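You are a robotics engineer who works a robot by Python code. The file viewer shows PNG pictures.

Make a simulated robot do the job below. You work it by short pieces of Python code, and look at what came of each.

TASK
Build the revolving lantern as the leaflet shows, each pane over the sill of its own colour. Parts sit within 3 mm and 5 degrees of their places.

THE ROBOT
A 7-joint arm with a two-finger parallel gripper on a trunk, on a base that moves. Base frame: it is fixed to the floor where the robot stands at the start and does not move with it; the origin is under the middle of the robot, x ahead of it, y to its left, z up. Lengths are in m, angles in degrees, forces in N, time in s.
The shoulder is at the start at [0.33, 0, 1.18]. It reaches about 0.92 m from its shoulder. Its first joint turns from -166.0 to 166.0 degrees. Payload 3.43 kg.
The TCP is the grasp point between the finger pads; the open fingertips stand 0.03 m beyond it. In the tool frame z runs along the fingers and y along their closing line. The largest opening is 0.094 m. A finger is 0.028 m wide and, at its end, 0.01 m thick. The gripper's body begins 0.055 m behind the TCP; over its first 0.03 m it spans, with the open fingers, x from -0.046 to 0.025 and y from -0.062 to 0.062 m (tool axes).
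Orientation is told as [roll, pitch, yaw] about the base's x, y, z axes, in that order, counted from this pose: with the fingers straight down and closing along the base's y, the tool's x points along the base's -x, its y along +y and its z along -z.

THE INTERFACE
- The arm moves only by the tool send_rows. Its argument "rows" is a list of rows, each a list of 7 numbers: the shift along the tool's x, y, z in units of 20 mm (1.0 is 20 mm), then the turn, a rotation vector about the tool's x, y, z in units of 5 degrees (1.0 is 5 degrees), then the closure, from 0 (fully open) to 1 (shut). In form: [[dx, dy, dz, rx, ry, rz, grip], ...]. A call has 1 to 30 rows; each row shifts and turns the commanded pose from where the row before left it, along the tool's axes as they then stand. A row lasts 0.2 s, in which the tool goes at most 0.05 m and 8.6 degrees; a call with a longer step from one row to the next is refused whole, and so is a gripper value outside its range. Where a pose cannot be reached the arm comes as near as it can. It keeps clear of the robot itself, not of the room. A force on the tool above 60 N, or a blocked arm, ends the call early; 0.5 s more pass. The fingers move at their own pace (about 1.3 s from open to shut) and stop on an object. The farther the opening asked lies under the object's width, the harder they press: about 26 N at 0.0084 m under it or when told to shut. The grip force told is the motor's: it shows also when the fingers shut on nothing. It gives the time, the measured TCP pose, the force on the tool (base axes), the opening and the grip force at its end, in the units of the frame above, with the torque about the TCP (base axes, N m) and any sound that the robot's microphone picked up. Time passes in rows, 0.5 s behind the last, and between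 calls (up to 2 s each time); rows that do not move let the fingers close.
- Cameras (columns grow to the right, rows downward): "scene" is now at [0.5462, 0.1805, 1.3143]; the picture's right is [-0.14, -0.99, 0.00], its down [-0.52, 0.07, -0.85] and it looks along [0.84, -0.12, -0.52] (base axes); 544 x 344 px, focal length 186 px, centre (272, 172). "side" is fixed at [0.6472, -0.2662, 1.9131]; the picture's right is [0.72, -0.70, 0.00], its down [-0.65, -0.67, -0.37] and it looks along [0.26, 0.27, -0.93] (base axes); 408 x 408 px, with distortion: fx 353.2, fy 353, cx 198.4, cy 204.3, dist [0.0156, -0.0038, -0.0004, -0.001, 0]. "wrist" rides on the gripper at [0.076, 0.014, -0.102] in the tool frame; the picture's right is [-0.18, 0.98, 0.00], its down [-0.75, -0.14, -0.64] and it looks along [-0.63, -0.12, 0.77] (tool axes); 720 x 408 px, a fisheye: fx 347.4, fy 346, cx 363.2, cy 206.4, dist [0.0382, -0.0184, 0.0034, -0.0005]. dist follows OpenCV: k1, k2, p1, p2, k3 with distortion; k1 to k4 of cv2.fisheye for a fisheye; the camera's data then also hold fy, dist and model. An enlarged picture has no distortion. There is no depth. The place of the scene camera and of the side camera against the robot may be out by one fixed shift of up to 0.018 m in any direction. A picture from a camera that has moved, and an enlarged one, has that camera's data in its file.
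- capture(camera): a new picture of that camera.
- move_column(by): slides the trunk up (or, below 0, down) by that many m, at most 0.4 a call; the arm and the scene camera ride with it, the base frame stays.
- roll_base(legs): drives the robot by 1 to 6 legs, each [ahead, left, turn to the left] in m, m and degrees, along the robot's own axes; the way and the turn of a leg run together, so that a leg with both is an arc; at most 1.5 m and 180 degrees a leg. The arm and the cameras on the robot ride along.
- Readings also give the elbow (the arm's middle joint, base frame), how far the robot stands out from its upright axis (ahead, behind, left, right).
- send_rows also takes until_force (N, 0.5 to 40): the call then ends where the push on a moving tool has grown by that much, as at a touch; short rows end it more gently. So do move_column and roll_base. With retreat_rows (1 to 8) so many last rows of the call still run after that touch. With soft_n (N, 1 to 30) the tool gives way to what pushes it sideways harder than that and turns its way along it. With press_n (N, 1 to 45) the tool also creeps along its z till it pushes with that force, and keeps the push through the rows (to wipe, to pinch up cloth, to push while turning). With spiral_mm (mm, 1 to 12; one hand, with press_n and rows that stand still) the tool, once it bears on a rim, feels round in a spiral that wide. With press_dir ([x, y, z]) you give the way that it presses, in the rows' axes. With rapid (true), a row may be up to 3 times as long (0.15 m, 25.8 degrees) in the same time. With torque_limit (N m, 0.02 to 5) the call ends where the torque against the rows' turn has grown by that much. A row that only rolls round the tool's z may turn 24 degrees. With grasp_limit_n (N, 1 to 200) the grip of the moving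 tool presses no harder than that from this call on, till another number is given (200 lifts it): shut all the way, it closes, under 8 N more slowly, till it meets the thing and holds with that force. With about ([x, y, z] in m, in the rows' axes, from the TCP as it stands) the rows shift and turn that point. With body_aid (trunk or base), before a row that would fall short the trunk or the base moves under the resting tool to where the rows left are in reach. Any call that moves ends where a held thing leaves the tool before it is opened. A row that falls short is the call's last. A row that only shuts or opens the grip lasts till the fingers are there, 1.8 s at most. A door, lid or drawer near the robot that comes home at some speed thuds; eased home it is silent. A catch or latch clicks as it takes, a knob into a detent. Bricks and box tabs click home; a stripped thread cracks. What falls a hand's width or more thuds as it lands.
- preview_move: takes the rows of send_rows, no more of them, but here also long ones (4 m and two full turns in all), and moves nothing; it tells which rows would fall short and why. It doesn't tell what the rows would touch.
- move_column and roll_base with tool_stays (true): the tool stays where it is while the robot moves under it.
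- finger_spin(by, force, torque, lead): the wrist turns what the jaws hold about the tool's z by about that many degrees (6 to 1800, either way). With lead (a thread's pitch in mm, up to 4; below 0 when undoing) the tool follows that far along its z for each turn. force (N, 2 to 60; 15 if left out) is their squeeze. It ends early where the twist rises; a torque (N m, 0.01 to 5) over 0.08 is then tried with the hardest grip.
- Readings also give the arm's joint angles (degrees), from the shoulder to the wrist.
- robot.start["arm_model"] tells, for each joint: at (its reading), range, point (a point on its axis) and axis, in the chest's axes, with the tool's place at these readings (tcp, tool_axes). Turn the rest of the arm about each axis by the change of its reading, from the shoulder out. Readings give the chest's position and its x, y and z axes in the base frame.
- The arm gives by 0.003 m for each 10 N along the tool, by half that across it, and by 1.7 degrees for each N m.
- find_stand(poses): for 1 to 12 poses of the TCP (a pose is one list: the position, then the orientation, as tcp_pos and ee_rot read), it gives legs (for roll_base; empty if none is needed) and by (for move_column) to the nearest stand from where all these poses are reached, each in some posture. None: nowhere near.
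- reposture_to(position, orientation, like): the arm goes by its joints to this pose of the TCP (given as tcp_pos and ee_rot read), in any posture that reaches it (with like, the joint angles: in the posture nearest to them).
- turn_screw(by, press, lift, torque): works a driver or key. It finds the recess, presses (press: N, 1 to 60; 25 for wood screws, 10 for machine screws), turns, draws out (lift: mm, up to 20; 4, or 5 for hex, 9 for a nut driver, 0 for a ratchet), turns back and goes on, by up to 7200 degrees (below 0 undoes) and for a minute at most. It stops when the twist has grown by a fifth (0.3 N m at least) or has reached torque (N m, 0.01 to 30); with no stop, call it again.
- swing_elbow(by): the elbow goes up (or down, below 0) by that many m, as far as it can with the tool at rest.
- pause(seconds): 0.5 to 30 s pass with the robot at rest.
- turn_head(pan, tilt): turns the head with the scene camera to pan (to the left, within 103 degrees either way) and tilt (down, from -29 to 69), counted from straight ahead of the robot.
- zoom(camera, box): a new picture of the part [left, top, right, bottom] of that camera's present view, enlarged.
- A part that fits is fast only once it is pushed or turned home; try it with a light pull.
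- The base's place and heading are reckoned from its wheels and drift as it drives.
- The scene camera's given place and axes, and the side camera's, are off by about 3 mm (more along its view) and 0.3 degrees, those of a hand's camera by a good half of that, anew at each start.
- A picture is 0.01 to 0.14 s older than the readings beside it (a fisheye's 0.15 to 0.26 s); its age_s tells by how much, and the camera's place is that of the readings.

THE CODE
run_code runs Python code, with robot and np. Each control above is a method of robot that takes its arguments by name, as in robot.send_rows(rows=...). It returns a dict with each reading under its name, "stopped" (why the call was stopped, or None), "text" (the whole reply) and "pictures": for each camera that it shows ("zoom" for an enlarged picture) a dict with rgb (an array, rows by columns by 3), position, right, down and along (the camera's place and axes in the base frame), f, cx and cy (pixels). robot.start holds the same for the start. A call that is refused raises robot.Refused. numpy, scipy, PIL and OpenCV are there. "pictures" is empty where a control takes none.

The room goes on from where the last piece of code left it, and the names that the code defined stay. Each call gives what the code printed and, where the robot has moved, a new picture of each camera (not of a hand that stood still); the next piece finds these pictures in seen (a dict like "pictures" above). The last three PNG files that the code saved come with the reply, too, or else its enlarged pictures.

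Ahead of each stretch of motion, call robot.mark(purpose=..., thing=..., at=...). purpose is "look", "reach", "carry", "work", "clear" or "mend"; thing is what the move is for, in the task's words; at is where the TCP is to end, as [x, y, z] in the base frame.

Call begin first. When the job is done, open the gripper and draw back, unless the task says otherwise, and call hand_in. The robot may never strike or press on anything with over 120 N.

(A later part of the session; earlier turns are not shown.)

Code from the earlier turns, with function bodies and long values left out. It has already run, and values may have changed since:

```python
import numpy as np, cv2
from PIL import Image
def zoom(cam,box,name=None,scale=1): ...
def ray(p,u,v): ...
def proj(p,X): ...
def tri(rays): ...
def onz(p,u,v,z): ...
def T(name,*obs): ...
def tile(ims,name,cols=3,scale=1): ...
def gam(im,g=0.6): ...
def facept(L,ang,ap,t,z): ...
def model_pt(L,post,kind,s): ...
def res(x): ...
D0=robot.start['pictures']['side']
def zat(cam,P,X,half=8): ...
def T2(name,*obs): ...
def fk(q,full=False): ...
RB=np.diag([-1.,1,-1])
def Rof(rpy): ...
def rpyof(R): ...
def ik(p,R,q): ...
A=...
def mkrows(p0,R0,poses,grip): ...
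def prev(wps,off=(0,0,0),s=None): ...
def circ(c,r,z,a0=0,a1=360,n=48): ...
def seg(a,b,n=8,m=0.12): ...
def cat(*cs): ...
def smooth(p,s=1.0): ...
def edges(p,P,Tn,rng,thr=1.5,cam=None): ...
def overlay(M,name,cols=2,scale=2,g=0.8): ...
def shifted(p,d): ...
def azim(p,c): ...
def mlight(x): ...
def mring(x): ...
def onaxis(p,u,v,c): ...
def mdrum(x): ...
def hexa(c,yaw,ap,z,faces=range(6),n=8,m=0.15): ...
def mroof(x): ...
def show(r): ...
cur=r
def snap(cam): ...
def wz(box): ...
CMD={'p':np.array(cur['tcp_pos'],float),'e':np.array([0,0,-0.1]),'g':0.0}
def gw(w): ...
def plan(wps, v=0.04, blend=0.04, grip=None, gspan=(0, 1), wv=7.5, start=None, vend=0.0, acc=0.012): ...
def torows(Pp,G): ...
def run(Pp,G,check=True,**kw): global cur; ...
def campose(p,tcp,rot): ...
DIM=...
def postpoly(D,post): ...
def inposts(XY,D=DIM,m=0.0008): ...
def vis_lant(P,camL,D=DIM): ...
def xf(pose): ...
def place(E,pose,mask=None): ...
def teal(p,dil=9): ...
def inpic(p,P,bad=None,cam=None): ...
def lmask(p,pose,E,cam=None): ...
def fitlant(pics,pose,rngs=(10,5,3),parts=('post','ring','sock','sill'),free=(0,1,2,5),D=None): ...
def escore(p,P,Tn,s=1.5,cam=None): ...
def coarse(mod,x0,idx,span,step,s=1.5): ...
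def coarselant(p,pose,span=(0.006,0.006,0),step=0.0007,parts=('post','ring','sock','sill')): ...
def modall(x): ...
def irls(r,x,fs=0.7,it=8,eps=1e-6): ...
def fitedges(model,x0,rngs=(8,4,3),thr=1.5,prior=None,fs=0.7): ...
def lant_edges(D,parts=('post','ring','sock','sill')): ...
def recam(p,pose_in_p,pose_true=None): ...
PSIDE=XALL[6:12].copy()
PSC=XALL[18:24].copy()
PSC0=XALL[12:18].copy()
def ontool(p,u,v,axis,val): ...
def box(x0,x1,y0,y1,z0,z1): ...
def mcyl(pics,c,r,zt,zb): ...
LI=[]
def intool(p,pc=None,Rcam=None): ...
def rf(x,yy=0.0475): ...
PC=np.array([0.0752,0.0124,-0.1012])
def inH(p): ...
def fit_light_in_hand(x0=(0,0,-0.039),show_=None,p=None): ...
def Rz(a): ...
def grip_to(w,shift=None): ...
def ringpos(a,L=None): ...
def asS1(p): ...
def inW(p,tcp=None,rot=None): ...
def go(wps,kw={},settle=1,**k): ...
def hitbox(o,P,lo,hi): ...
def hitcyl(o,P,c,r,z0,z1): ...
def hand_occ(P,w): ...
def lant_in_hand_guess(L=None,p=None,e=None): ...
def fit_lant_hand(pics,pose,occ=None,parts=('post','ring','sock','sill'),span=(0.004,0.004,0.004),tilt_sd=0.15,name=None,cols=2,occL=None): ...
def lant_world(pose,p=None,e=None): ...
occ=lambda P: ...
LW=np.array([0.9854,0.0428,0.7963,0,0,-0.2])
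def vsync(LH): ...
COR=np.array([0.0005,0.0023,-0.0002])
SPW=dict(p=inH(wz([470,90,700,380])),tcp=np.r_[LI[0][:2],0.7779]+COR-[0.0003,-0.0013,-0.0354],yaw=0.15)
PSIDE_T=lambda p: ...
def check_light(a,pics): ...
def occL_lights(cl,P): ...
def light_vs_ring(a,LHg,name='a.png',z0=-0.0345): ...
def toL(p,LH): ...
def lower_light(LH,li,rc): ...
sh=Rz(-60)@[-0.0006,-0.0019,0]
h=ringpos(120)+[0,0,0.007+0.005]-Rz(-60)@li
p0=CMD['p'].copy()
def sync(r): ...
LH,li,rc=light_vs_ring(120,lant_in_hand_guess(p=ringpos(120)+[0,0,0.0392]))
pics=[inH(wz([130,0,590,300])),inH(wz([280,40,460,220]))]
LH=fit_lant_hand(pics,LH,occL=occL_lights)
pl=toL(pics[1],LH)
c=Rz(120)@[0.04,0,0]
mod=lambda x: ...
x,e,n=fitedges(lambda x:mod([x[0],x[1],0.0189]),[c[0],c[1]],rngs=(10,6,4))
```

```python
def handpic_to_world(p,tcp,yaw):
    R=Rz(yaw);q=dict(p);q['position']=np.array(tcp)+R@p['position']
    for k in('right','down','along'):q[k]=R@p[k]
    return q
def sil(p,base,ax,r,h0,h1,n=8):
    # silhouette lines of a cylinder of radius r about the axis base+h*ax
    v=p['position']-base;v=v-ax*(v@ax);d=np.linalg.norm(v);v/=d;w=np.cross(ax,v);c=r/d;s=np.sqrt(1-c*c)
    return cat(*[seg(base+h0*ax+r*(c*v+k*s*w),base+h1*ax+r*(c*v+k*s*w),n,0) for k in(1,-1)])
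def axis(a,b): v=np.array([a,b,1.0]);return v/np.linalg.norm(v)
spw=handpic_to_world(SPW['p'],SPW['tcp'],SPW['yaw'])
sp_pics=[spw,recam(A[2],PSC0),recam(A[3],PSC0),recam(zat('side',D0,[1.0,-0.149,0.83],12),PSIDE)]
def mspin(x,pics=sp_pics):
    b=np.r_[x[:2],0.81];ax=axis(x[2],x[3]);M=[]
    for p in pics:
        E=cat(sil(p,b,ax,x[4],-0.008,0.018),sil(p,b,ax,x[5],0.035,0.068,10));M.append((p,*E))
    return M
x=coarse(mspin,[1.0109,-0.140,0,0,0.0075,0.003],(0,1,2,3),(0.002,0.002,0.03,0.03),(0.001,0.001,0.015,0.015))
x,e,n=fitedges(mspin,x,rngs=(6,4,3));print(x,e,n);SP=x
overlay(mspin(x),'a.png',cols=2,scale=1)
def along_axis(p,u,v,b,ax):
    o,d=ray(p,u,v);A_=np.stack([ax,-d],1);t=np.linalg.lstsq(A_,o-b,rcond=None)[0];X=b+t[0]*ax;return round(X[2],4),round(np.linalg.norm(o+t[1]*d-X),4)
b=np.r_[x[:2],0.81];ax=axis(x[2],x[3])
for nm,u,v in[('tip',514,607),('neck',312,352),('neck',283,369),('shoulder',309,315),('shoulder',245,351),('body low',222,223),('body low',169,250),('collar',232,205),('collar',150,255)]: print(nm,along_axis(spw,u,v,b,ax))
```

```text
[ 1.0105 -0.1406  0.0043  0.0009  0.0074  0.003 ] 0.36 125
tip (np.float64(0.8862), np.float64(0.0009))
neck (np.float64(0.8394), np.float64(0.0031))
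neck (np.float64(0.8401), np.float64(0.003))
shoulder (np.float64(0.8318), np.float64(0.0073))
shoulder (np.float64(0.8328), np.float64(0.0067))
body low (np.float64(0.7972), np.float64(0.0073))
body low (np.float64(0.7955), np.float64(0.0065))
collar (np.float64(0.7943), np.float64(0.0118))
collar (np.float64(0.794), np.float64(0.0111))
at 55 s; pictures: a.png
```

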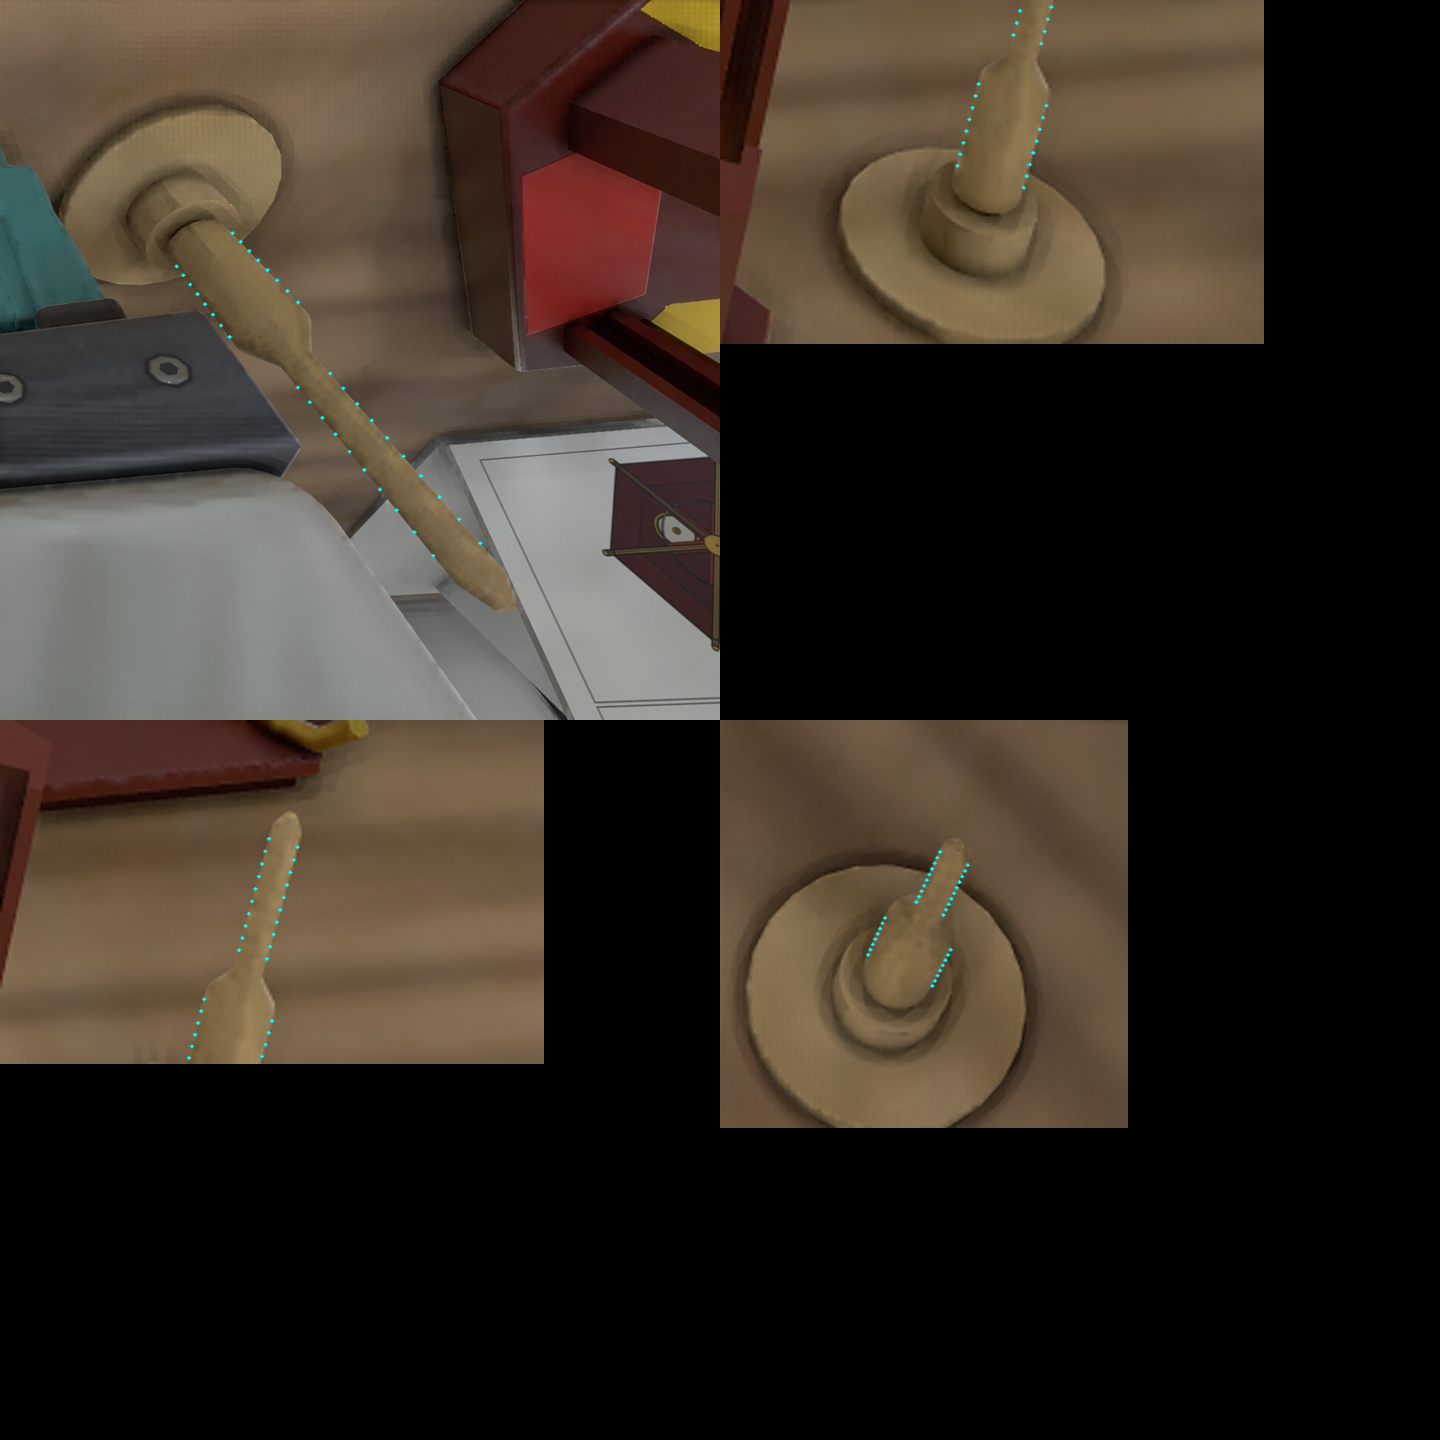

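```python
vsync(LH)
g=np.array([1.0105,-0.1406,0.843]);p0=CMD['p'].copy()
robot.mark(purpose='reach',thing='spindle',at=g.tolist())
r=go([[p0[0],p0[1],1.0,-60],[g[0],g[1],0.995,0],[*g,0]],blend=[0.04,0.035],grip=gw(0.034),gspan=(0.4,0.41),settle=2)
def spin_hand(x0,name='a.png',extra=[]):
    p=inH(wz([290,70,450,270]))
    def mod(x):
        b=np.r_[x[:2],-0.03];ax=axis(x[2],x[3])
        E=cat(sil(p,b,ax,0.0075,-0.014,0.016,14),sil(p,b,ax,0.003,0.03,0.05,8))
        return E
    ms=inpic(p,mod(np.array(x0))[0],teal(p,3))&~hitbox(RB@PC,mod(np.array(x0))[0],[-0.026,-0.052,0.052],[0.047,0.052,0.2])
    m2=lambda x:[(p,mod(x)[0][ms],mod(x)[1][ms])]
    x=coarse(m2,x0,(0,1),(0.004,0.004),(0.001,0.0004),2)
    x,e,n=fitedges(m2,x,rngs=(6,4,3),prior=lambda x:(x[2:]-x0[2:])/0.005);overlay(m2(x),name,scale=1);print(x,e,n,irls.sd)
    return x,p
x,p=spin_hand(np.array([0,0,0.0,0]))
```

```text
hand by vision [0.9651 0.0792 0.8348] [  0.0137  -0.1667 -60.1016]
stop: None | t 59.1 tcp [1.0109, -0.1422, 0.8447] [0.1, 0.0, 0.0] F [0.9, -0.6, -0.3] M [0.02, 0.0, -0.03] w 0.0341 gf 0.0
   q [-36.6, 59.9, 101.8, 93.0, -58.9, -81.3, -62.2] elbow [0.8898, 0.1591, 1.1173] chest [0.6113, -0.0017, 1.3112] base [0.2822, -0.002, 0.1]
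   > mean force: [-0.3, -0.03, 0.3]
   > joints allow a turn about the tool's z of: [240.0, -150.0]
   rows 21 err mm [ 0.4 -1.6  1.7]
[0.0008 0.0017 0.0021 0.    ] 0.2 45 [0.0001 0.     0.0017 0.0004]
at 59 s; pictures: scene, wrist, side, a.png
```

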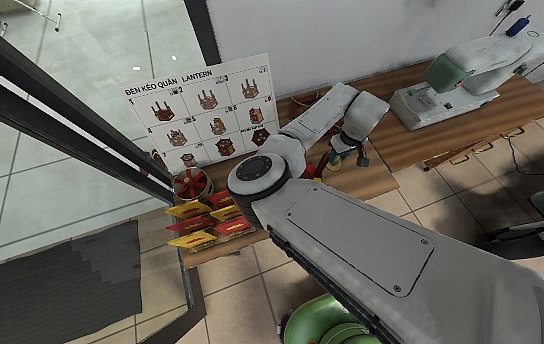

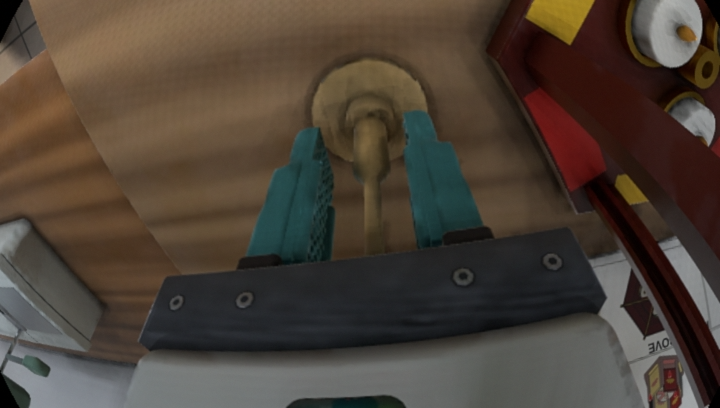

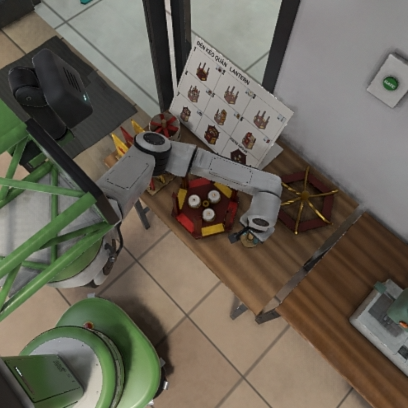

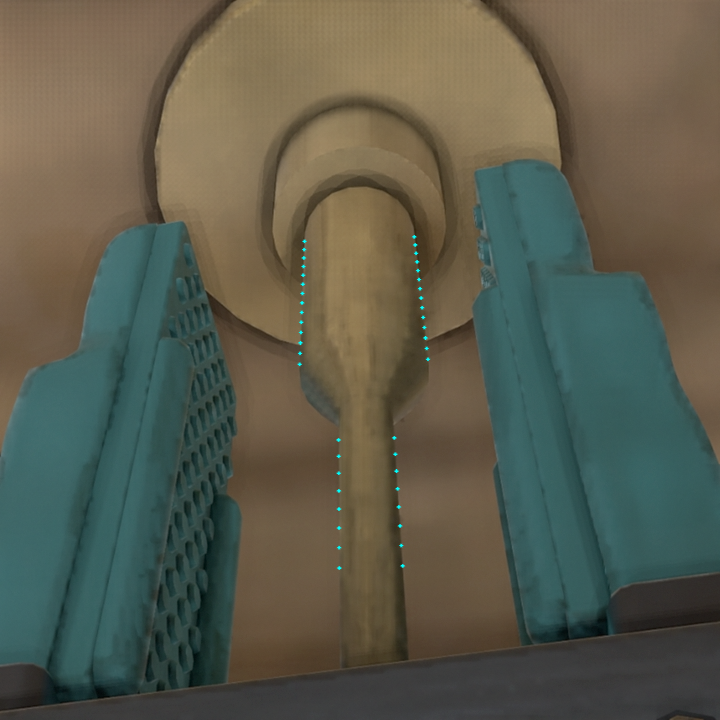

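```python
robot.mark(purpose='reach',thing='spindle',at=(CMD['p']+[0.0008,0.0016,0]).tolist())
r=grip_to(0,[0.0006,0.0015,0])
x,p=spin_hand(np.array([0,0,0.0,0]))
pd_=inH(wz([290,40,450,200]))
def mdisc(x,ms=None):
    E=circ(x[:2],x[3],x[2],n=72)
    return E if ms is None else [(pd_,E[0][ms],E[1][ms])]
x0=np.array([0,0,-0.064,0.03]);P=mdisc(x0)[0];ms=inpic(pd_,P,teal(pd_,8))&(P[:,0]>-0.004)&(abs(P[:,1])>0.012)
ms|=inpic(pd_,P)&(P[:,0]<-0.004)&False
pdw=[sp_pics[0],sp_pics[1],sp_pics[3]]
def mdw(x):
    M=[]
    for p in pdw:
        a=azim(p,x[:2]);M.append((p,*cat(circ(x[:2],x[3],x[2],a+95,a+150,10),circ(x[:2],x[3],x[2],a+210,a+265,10),circ(x[:2],x[3],0.7763,a-70,a+70,20))))
    return M
xd,e,n=fitedges(mdw,[1.0105,-0.1406,0.7795,0.03],rngs=(6,4,3));print('disc world',xd,e,n)
def mdh(x):
    a=180;return [(pd_,*circ(x[:2],xd[3],x[2],a-75,a+75,40))]
xh=coarse(mdh,[0,0,-0.067],(0,1,2),(0.003,0.001,0.003),(0.0005,0.0005,0.001),2)
xh,e,n=fitedges(mdh,xh,rngs=(6,4,3));print('disc in hand',xh,e,n,irls.sd)
overlay(mdw(xd)+mdh(xh),'b.png',scale=1)
```

```text
stop: None | t 60.2 tcp [1.011, -0.1425, 0.8436] [0.1, 0.0, 0.0] F [-0.1, -0.6, 0.2] M [-0.01, -0.01, 0.01] w 0.0134 gf 26.1
   q [-36.7, 59.9, 101.9, 92.9, -59.0, -81.2, -62.0] elbow [0.8898, 0.1591, 1.1173] chest [0.6113, -0.0017, 1.3112] base [0.2823, -0.002, 0.1]
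   > joints allow a turn about the tool's z of: [240.0, -150.0]
   rows 2 err mm [-0.1 -3.4  0.6]
[ 0.0006 -0.0003 -0.0003 -0.0055] 0.24 29 [0.0002 0.0001 0.0018 0.0008]
disc world [ 1.0106 -0.1405  0.7808  0.0297] 0.55 102
disc in hand [-0.0003  0.0008 -0.0648] 0.49 40 [0.0001 0.     0.0003]
at 60 s; pictures: scene, wrist, side, a.png, b.png
```

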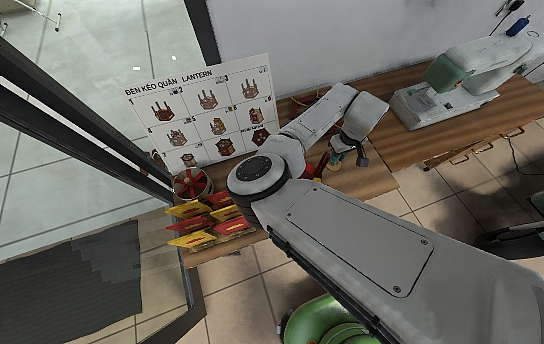

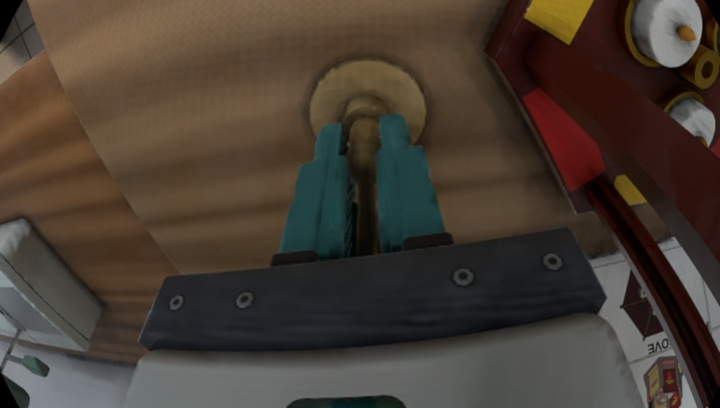

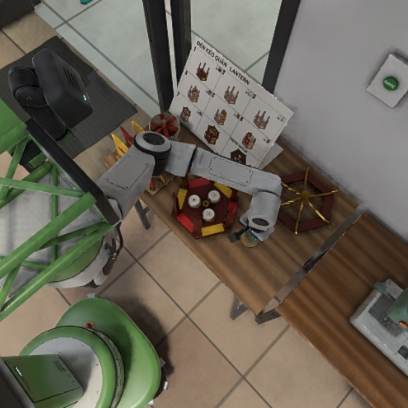

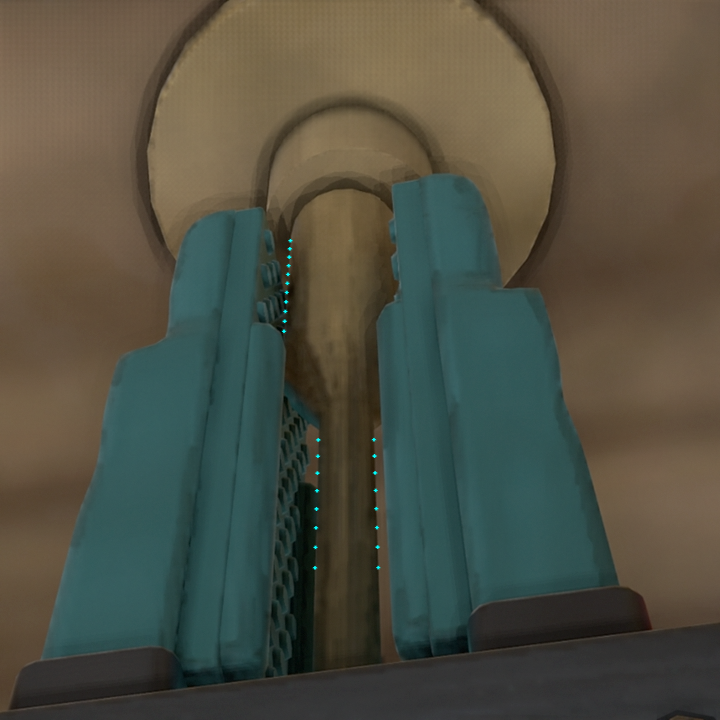

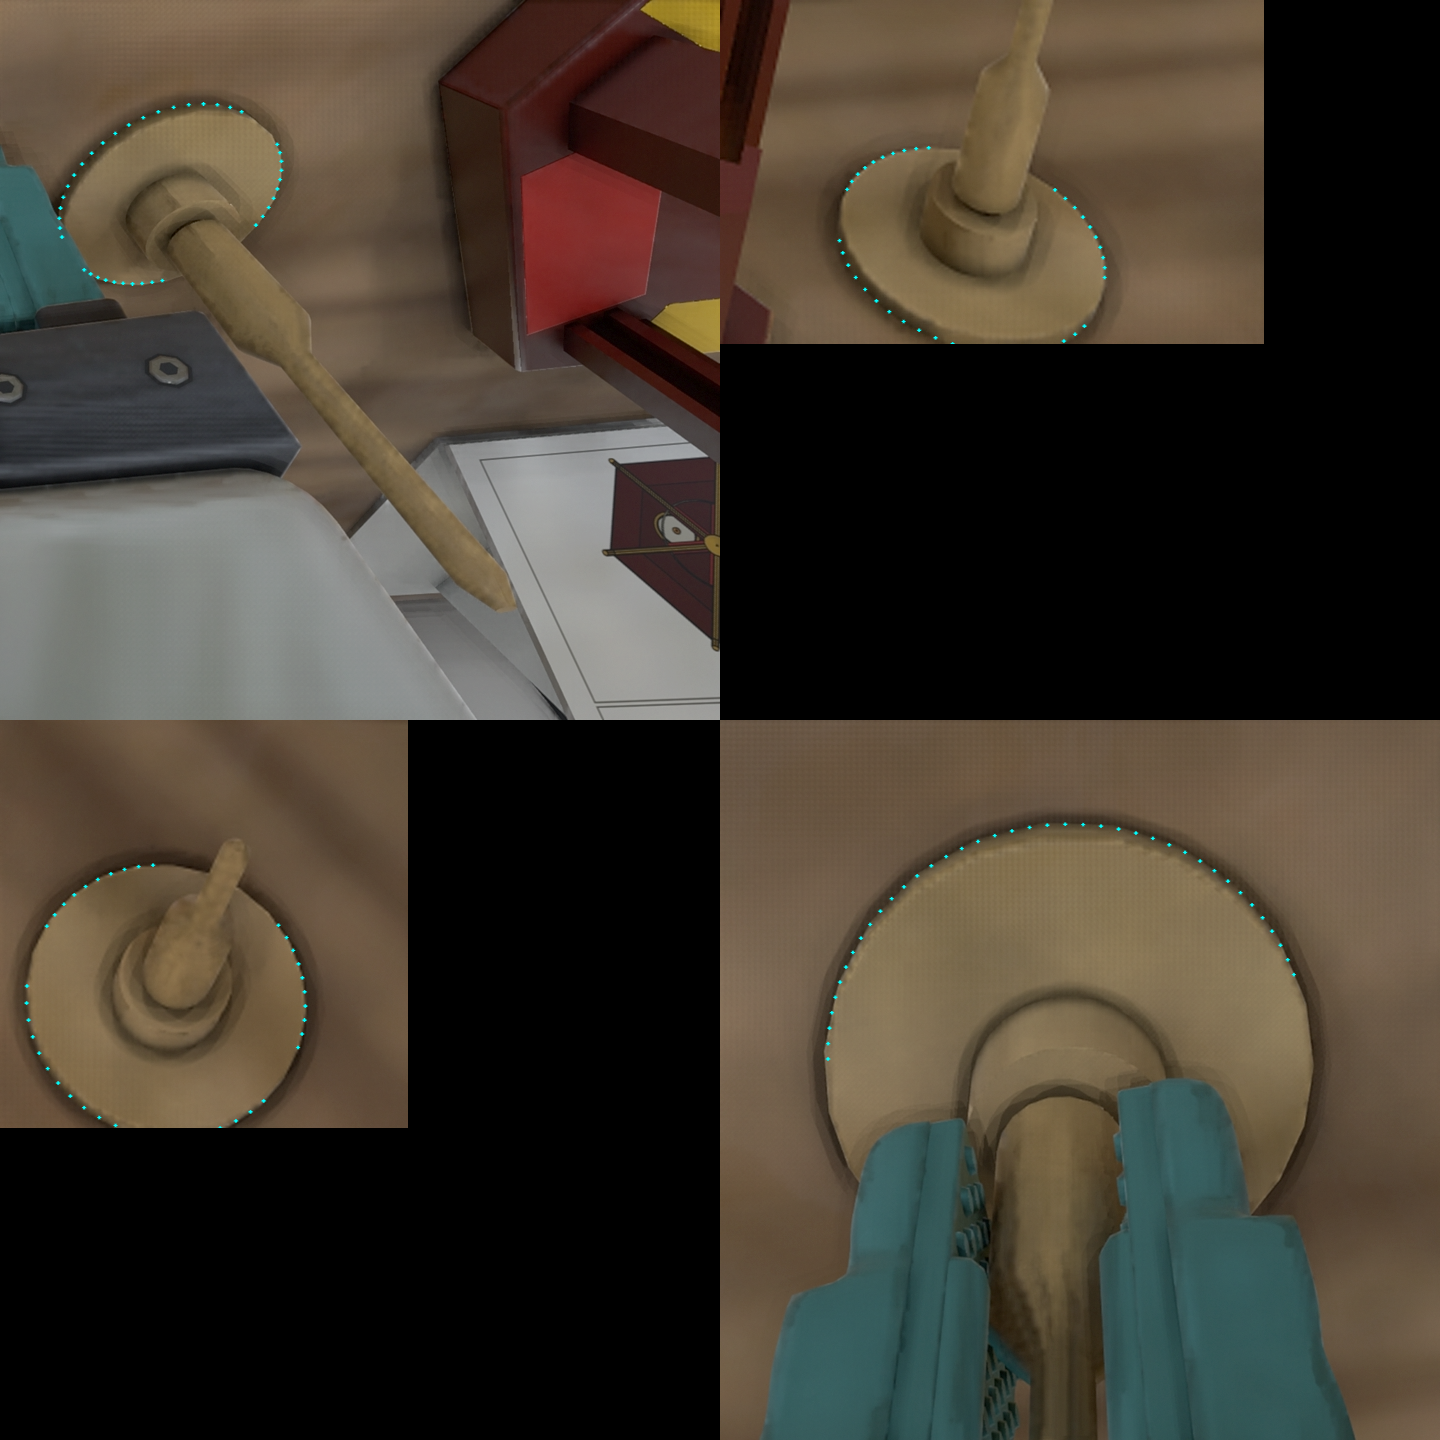

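```python
CMD['p']=np.array([1.0105,-0.1413,0.8425])
hs=np.array(LW[:3])+[0,0,0.0158+0.066+0.004]
robot.mark(purpose='carry',thing='spindle',at=(hs-[0,0,0.022]).tolist())
r=go([[*(CMD['p']+[0,0,0.032]),0]],v=0.012,acc=0.006,settle=0)
p=wz([310,30,430,150]);Image.fromarray(gam(p['rgb'],0.7)).save('a.png')
```

```text
stop: None | t 61.5 tcp [1.0102, -0.1419, 0.877] [0.1, 0.0, 0.0] F [-0.4, -0.3, 0.0] M [0.03, 0.01, 0.01] w 0.0134 gf 26.0
   q [-37.0, 62.6, 100.3, 96.4, -61.5, -83.9, -63.7] elbow [0.8944, 0.1648, 1.1358] chest [0.6108, -0.002, 1.3105] base [0.2823, -0.002, 0.1]
   > joints allow a turn about the tool's z of: [240.0, -140.0]
   rows 5 err mm [-0.3 -0.6  2.5]
at 62 s; pictures: scene, wrist, side, a.png
```

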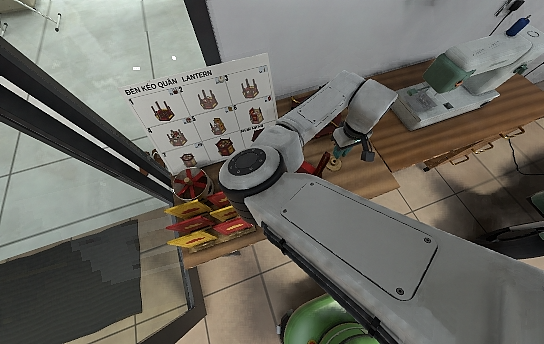

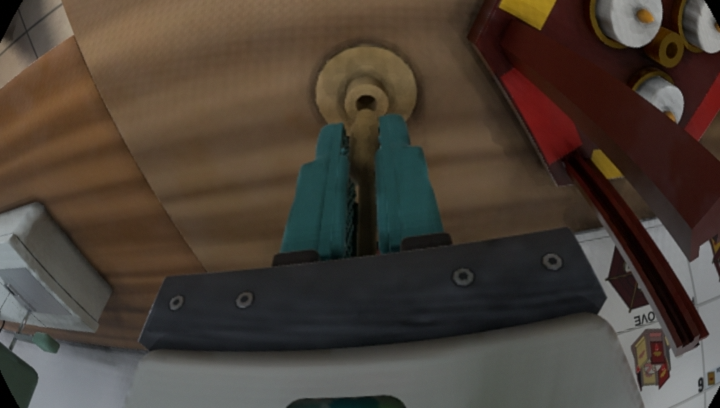

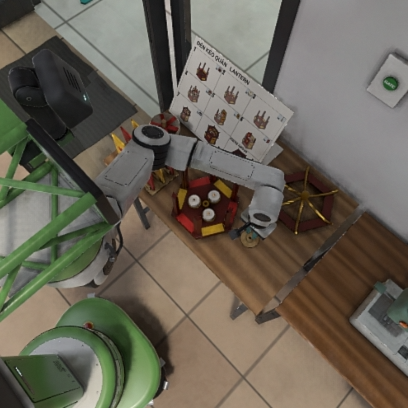

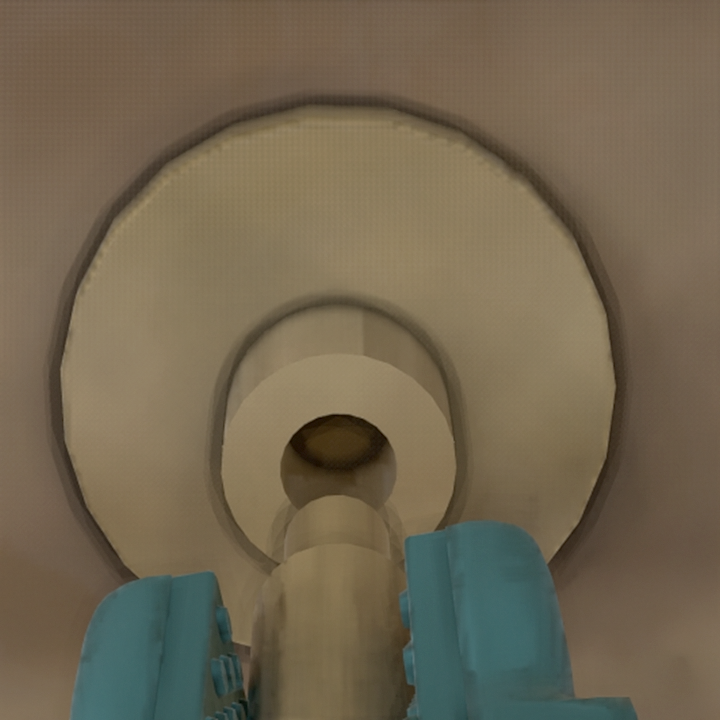

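```python
p0=CMD['p'].copy()
r=go([[p0[0],p0[1],1.025,0],[hs[0],hs[1],1.025,0],[*hs,0]],blend=[0.04,0.04],v=0.035,acc=0.01,settle=2)
def occ_spin(P): return hitcyl(RB@PC,P,(0,0),0.009,-0.047,0.04)|hitcyl(RB@PC,P,(0,0),0.006,-0.065,-0.045)
pics=[inH(wz([130,0,590,300])),inH(wz([325,65,405,145]))]
LH=fit_lant_hand(pics,lant_in_hand_guess(),occ_spin,name='a.png',occL=occL_lights)
R,t=xf(LH);print('socket top in hand',R@[0,0,DIM['hs']]+t)
Ds_=recam(zat('side',D0,np.array(PSIDE[:3])+[0,0,0.025],8),PSIDE);Ss_=zat('scene',seen['scene'],np.array(PSC[:3])+[0,0,0.025],5)
tile([np.pad(gam(Ds_['rgb']),((0,0),(0,136),(0,0))),np.pad(gam(Ss_['rgb']),((0,64),(0,0),(0,0)))],'b.png',cols=2,scale=1.4)
```

```text
stop: None | t 65.4 tcp [0.9841, 0.0434, 0.884] [0.3, 0.0, -0.1] F [-0.5, 0.1, 0.4] M [0.01, 0.01, -0.03] w 0.0134 gf 26.3
   q [-67.1, 65.6, 106.0, 106.1, -61.7, -83.0, -44.5] elbow [0.7767, 0.2921, 1.1502] chest [0.6108, -0.002, 1.311] base [0.2822, -0.002, 0.1]
   > mean force: [0.17, -0.16, -0.29]
   > joints allow a turn about the tool's z of: [160.0, -160.0]
   rows 19 err mm [-1.3  0.6  1.9]
lantern in hand [ 0.0004 -0.0014 -0.0858 -0.1027  0.0452 -0.0633] res 0.26 145 sd [0.02 0.01 0.06 0.04 0.05 0.02]
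socket top in hand [ 0.0004 -0.0014 -0.0701]
at 65 s; pictures: scene, wrist, side, a.png, b.png
```

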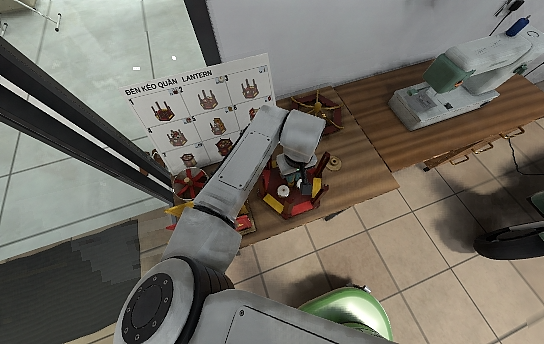

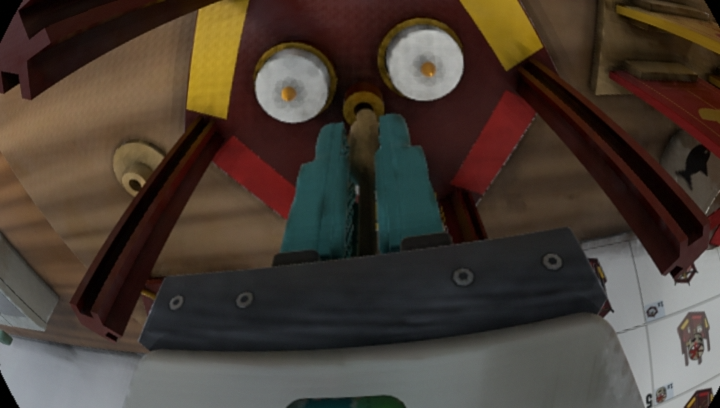

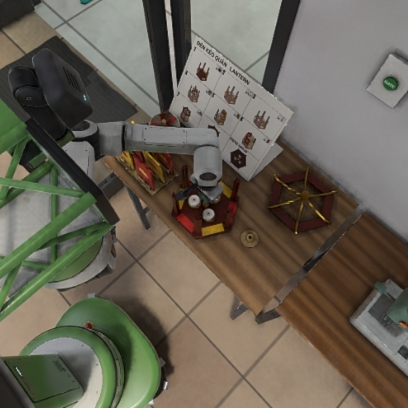

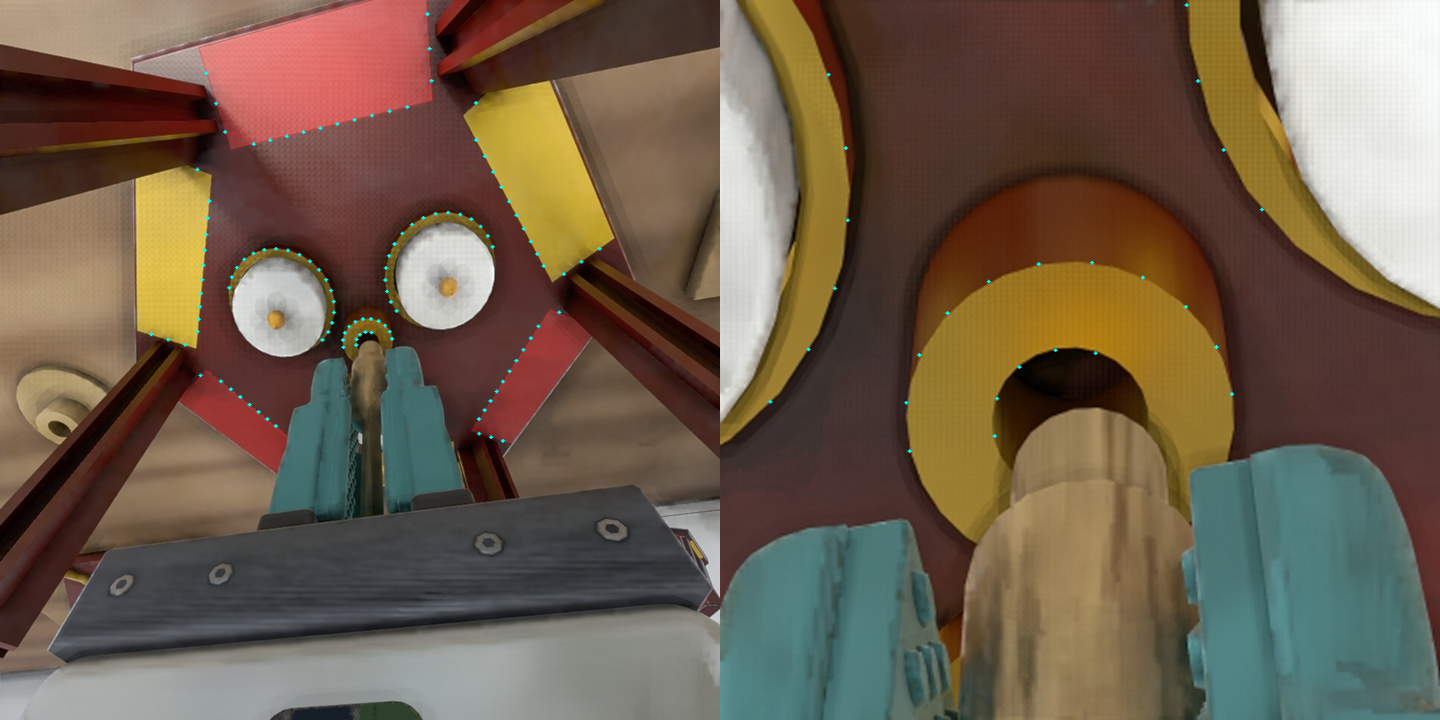

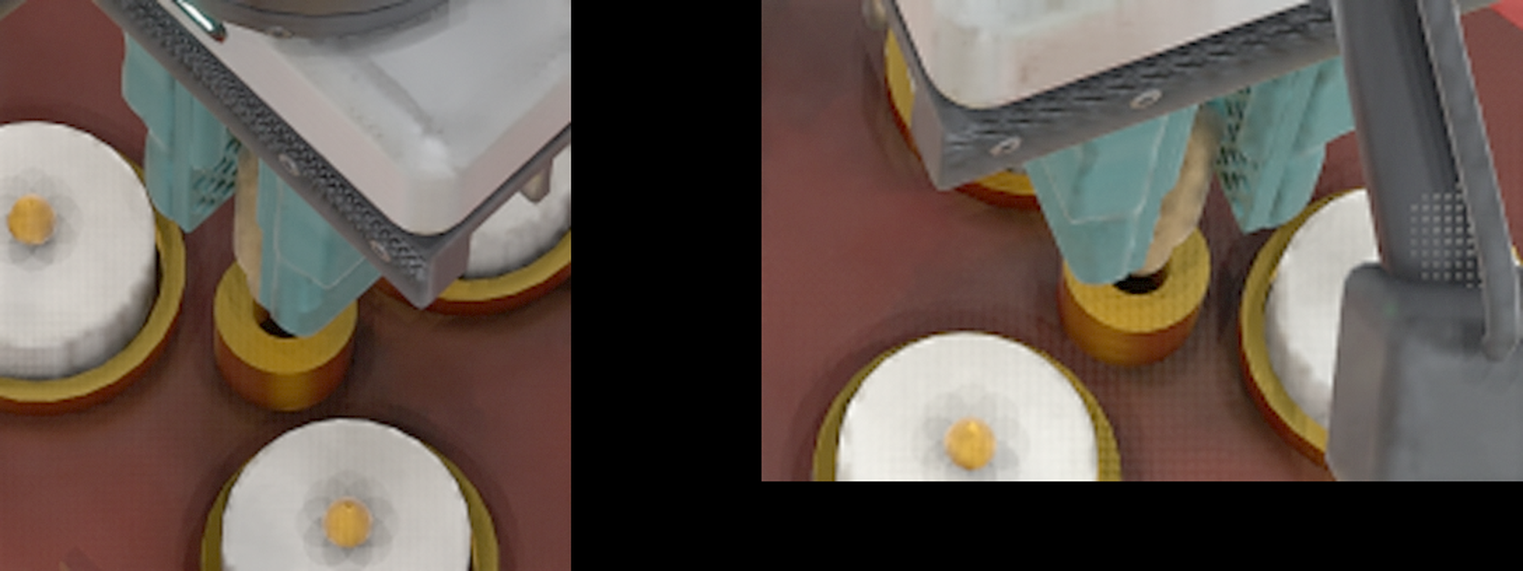

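```python
def toH(p,LH):   # picture in world (LW) -> hand frame
    q=toL(p,LW);R,t=xf(LH);q['position']=R@q['position']+t
    for k in('right','down','along'):q[k]=R@q[k]
    return q
# re-register the side view on the frame itself
def reg_local(p,parts=('ring','sock','sill','post'),bad=None):
    E=lant_edges(DIM,parts);R,t=xf(LW);cl=R.T@(p['position']-t)
    m=lmask(p,LW,E)&~occL_lights(cl,E[0])
    f=lambda x:np.r_[LW[:3]+x[0]*p['right']+x[1]*p['down'],LW[3:]]
    x,e,n=fitedges(lambda x:[(p,*place(E,f(x),m))],[0,0],rngs=(6,4,3));print('reg',x*1000,e,n)
    return recam(p,f(x))
DsH=toH(reg_local(Ds_),LH)
pw_=pics[1]
def mpeg(x):
    c=x[:2];ax=axis(0,-0.003);b=np.r_[c,-0.06]
    s1=sil(DsH,b,ax,0.0075,0.017,0.035,8);u=proj(DsH,s1[0])[:,0];k=u<np.median(u)
    return [(pw_,*cat(circ(c,x[2],x[3],115,245,20),circ(c,0.0075,x[4],150,230,14))),(DsH,s1[0][k],s1[1][k])]
x=coarse(mpeg,[0,0,0.0049,-0.061,-0.046],(1,3,4),(0.0006,0.003,0.003),(0.0003,0.0005,0.0005),2)
x,e,n=fitedges(mpeg,x,rngs=(6,4,3));print(x,e,n,irls.sd);overlay(mpeg(x),'a.png',scale=1);PEG=x
```

```text
reg [-0.0372  0.2082] 0.15 39
[ 0.0003 -0.0001  0.005  -0.0605 -0.0448] 0.16 42 [0.     0.     0.     0.0001 0.0001]
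at 65 s; pictures: a.png
```

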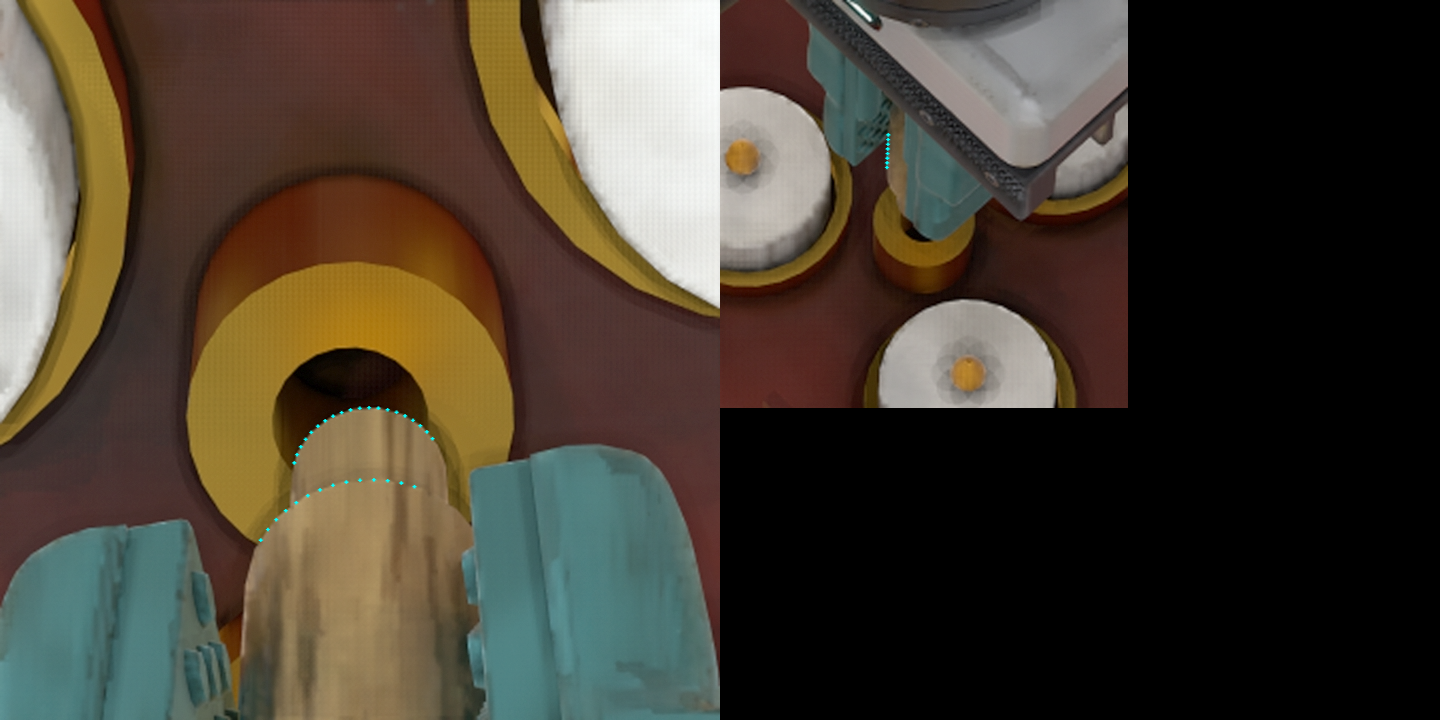

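```python
vsync(LH)
d=np.array([0.0001,-0.0013,0]);p0=CMD['p'].copy()
zs=[0.001,0.003,0.005,0.007,0.009,0.011,0.013,0.016,0.019,0.022,0.024,0.025,0.026,0.027,0.027]
Pp=np.array([np.r_[p0+d+[0,0,-z],CMD['e']] for z in zs])
r=run(Pp,np.ones(len(Pp)),until_force=7)
pics=[inH(wz([130,0,590,300])),inH(wz([325,75,405,155]))]
LH=fit_lant_hand(pics,lant_in_hand_guess(p=np.array(cur['tcp_pos'])-[-0.001,0,0.002]),occ_spin,name='a.png',occL=occL_lights)
R,t=xf(LH);print('socket top in hand',R@[0,0,DIM['hs']]+t)
```

```text
hand by vision [0.985  0.0442 0.8821] [ 0.1027 -0.0453 -0.1368]
stop: stopped in row 9: the force on the tool changed by as much as was asked; the commanded pose now lies on the row's line, as far along as the tool got | t 67.6 tcp [0.9851, 0.0425, 0.873] [0.3, 0.0, -0.1] F [-0.2, 0.1, 0.5] M [0.03, 0.0, -0.01] w 0.0134 gf 26.6
   q [-66.9, 64.6, 106.5, 105.0, -60.7, -82.3, -44.0] elbow [0.7759, 0.2882, 1.1438] chest [0.6108, -0.002, 1.3109] base [0.2823, -0.0021, 0.1]
   > joints allow a turn about the tool's z of: [170.0, -160.0]
   > stopped in row 9: the force on the tool changed by as much as was asked; the commanded pose now lies on the row's line, as far along as the tool got
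   rows 15 err mm [ 0.  -0.4 17.9]
lantern in hand [-0.0002 -0.0003 -0.0753 -0.0878  0.063  -0.1019] res 0.24 123 sd [0.02 0.01 0.05 0.04 0.04 0.02]
socket top in hand [-0.0002 -0.0003 -0.0596]
at 68 s; pictures: scene, wrist, side, a.png
```

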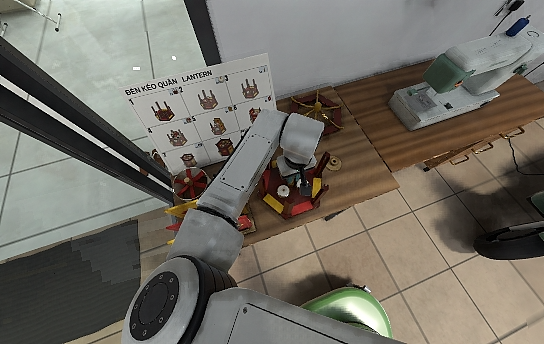

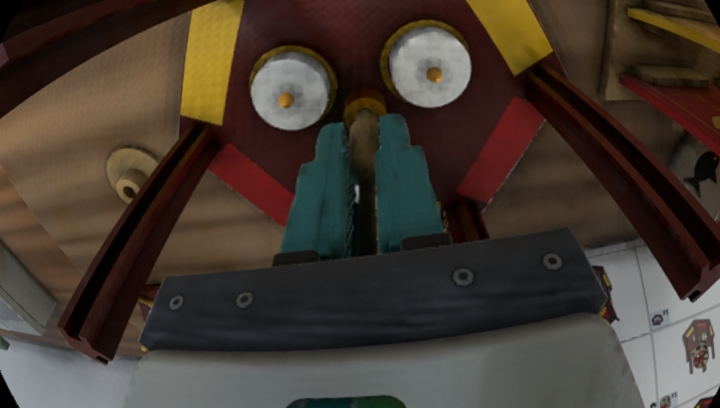

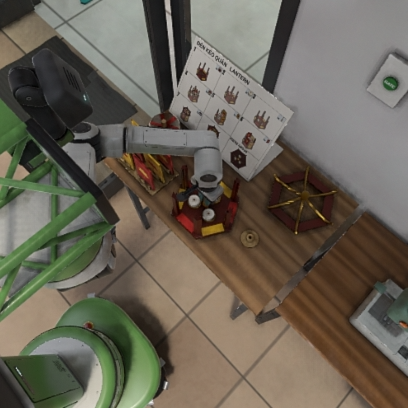

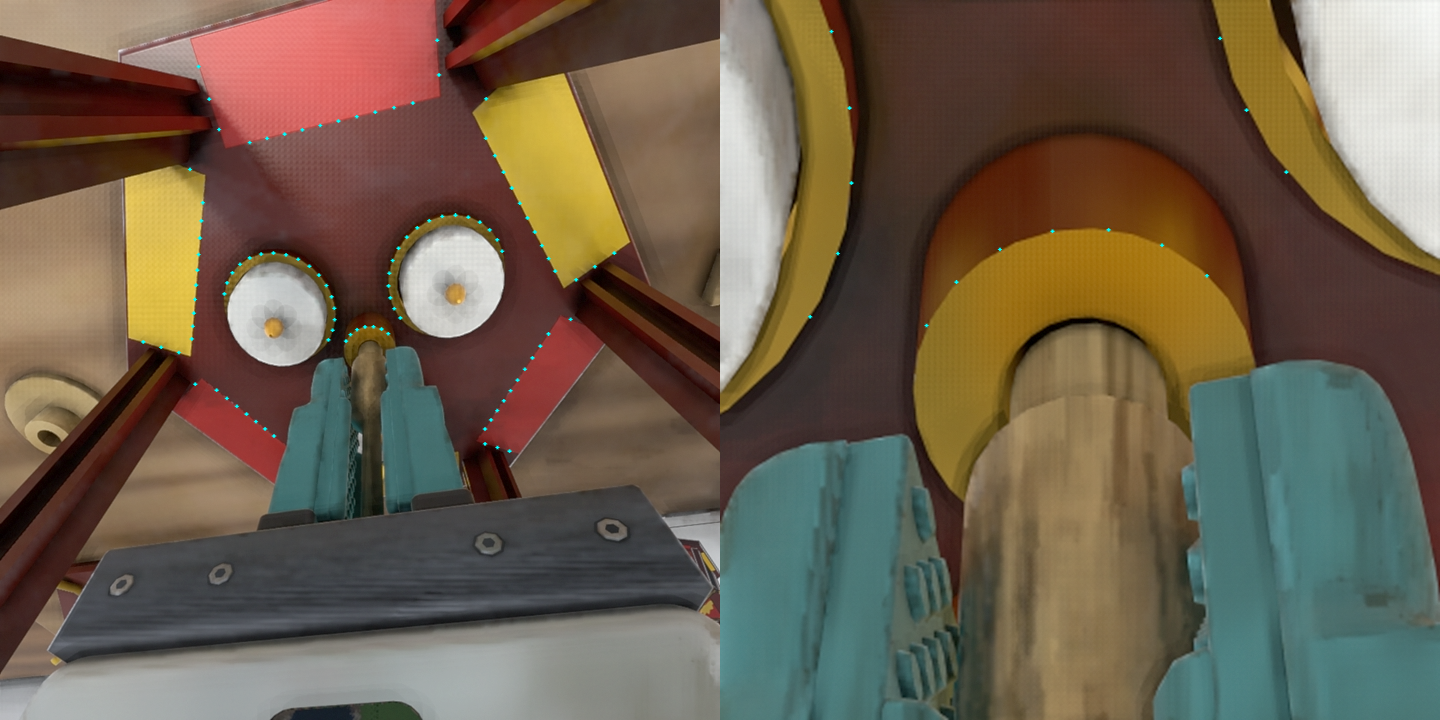

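```python
vsync(LH)
robot.mark(purpose='work',thing='spindle',at=(CMD['p']-[0,0,0.0135]).tolist())
d=np.array([-0.0005,-0.0002,0]);p0=CMD['p'].copy()
zs=[-0.0003,0.001,0.003,0.005,0.008,0.011,0.013,0.015,0.017,0.018,0.018]
Pp=np.array([np.r_[p0+d+[0,0,-z],CMD['e']] for z in zs])
r=run(Pp,np.ones(len(Pp)),until_force=12)
pics=[inH(wz([130,0,590,300])),inH(wz([325,75,405,155]))]
LH=fit_lant_hand(pics,lant_in_hand_guess(p=np.array(cur['tcp_pos'])-[0,0,0.0015]),occ_spin,name='a.png',occL=occL_lights)
R,t=xf(LH);print('socket top in hand',R@[0,0,DIM['hs']]+t)
```

```text
hand by vision [0.9856 0.0431 0.8716] [ 0.0877 -0.0631 -0.0982]
stop: None | t 70.0 tcp [0.9846, 0.0415, 0.8588] [0.6, -0.2, 0.0] F [-0.1, 2.9, 6.5] M [0.14, -0.02, 0.0] w 0.0134 gf 26.3
   q [-66.8, 63.4, 107.6, 103.6, -59.2, -81.3, -43.6] elbow [0.7735, 0.2812, 1.1364] chest [0.6113, -0.0009, 1.3115] base [0.2822, -0.002, 0.1]
   > joints allow a turn about the tool's z of: [190.0, -170.0]
   rows 11 err mm [-0.5 -1.4  5.2]
lantern in hand [ 0.0002  0.0001 -0.0607 -0.3975  0.052  -0.0776] res 0.22 112 sd [0.02 0.01 0.04 0.04 0.04 0.02]
socket top in hand [ 0.0002  0.0003 -0.0449]
at 70 s; pictures: scene, wrist, side, a.png
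```

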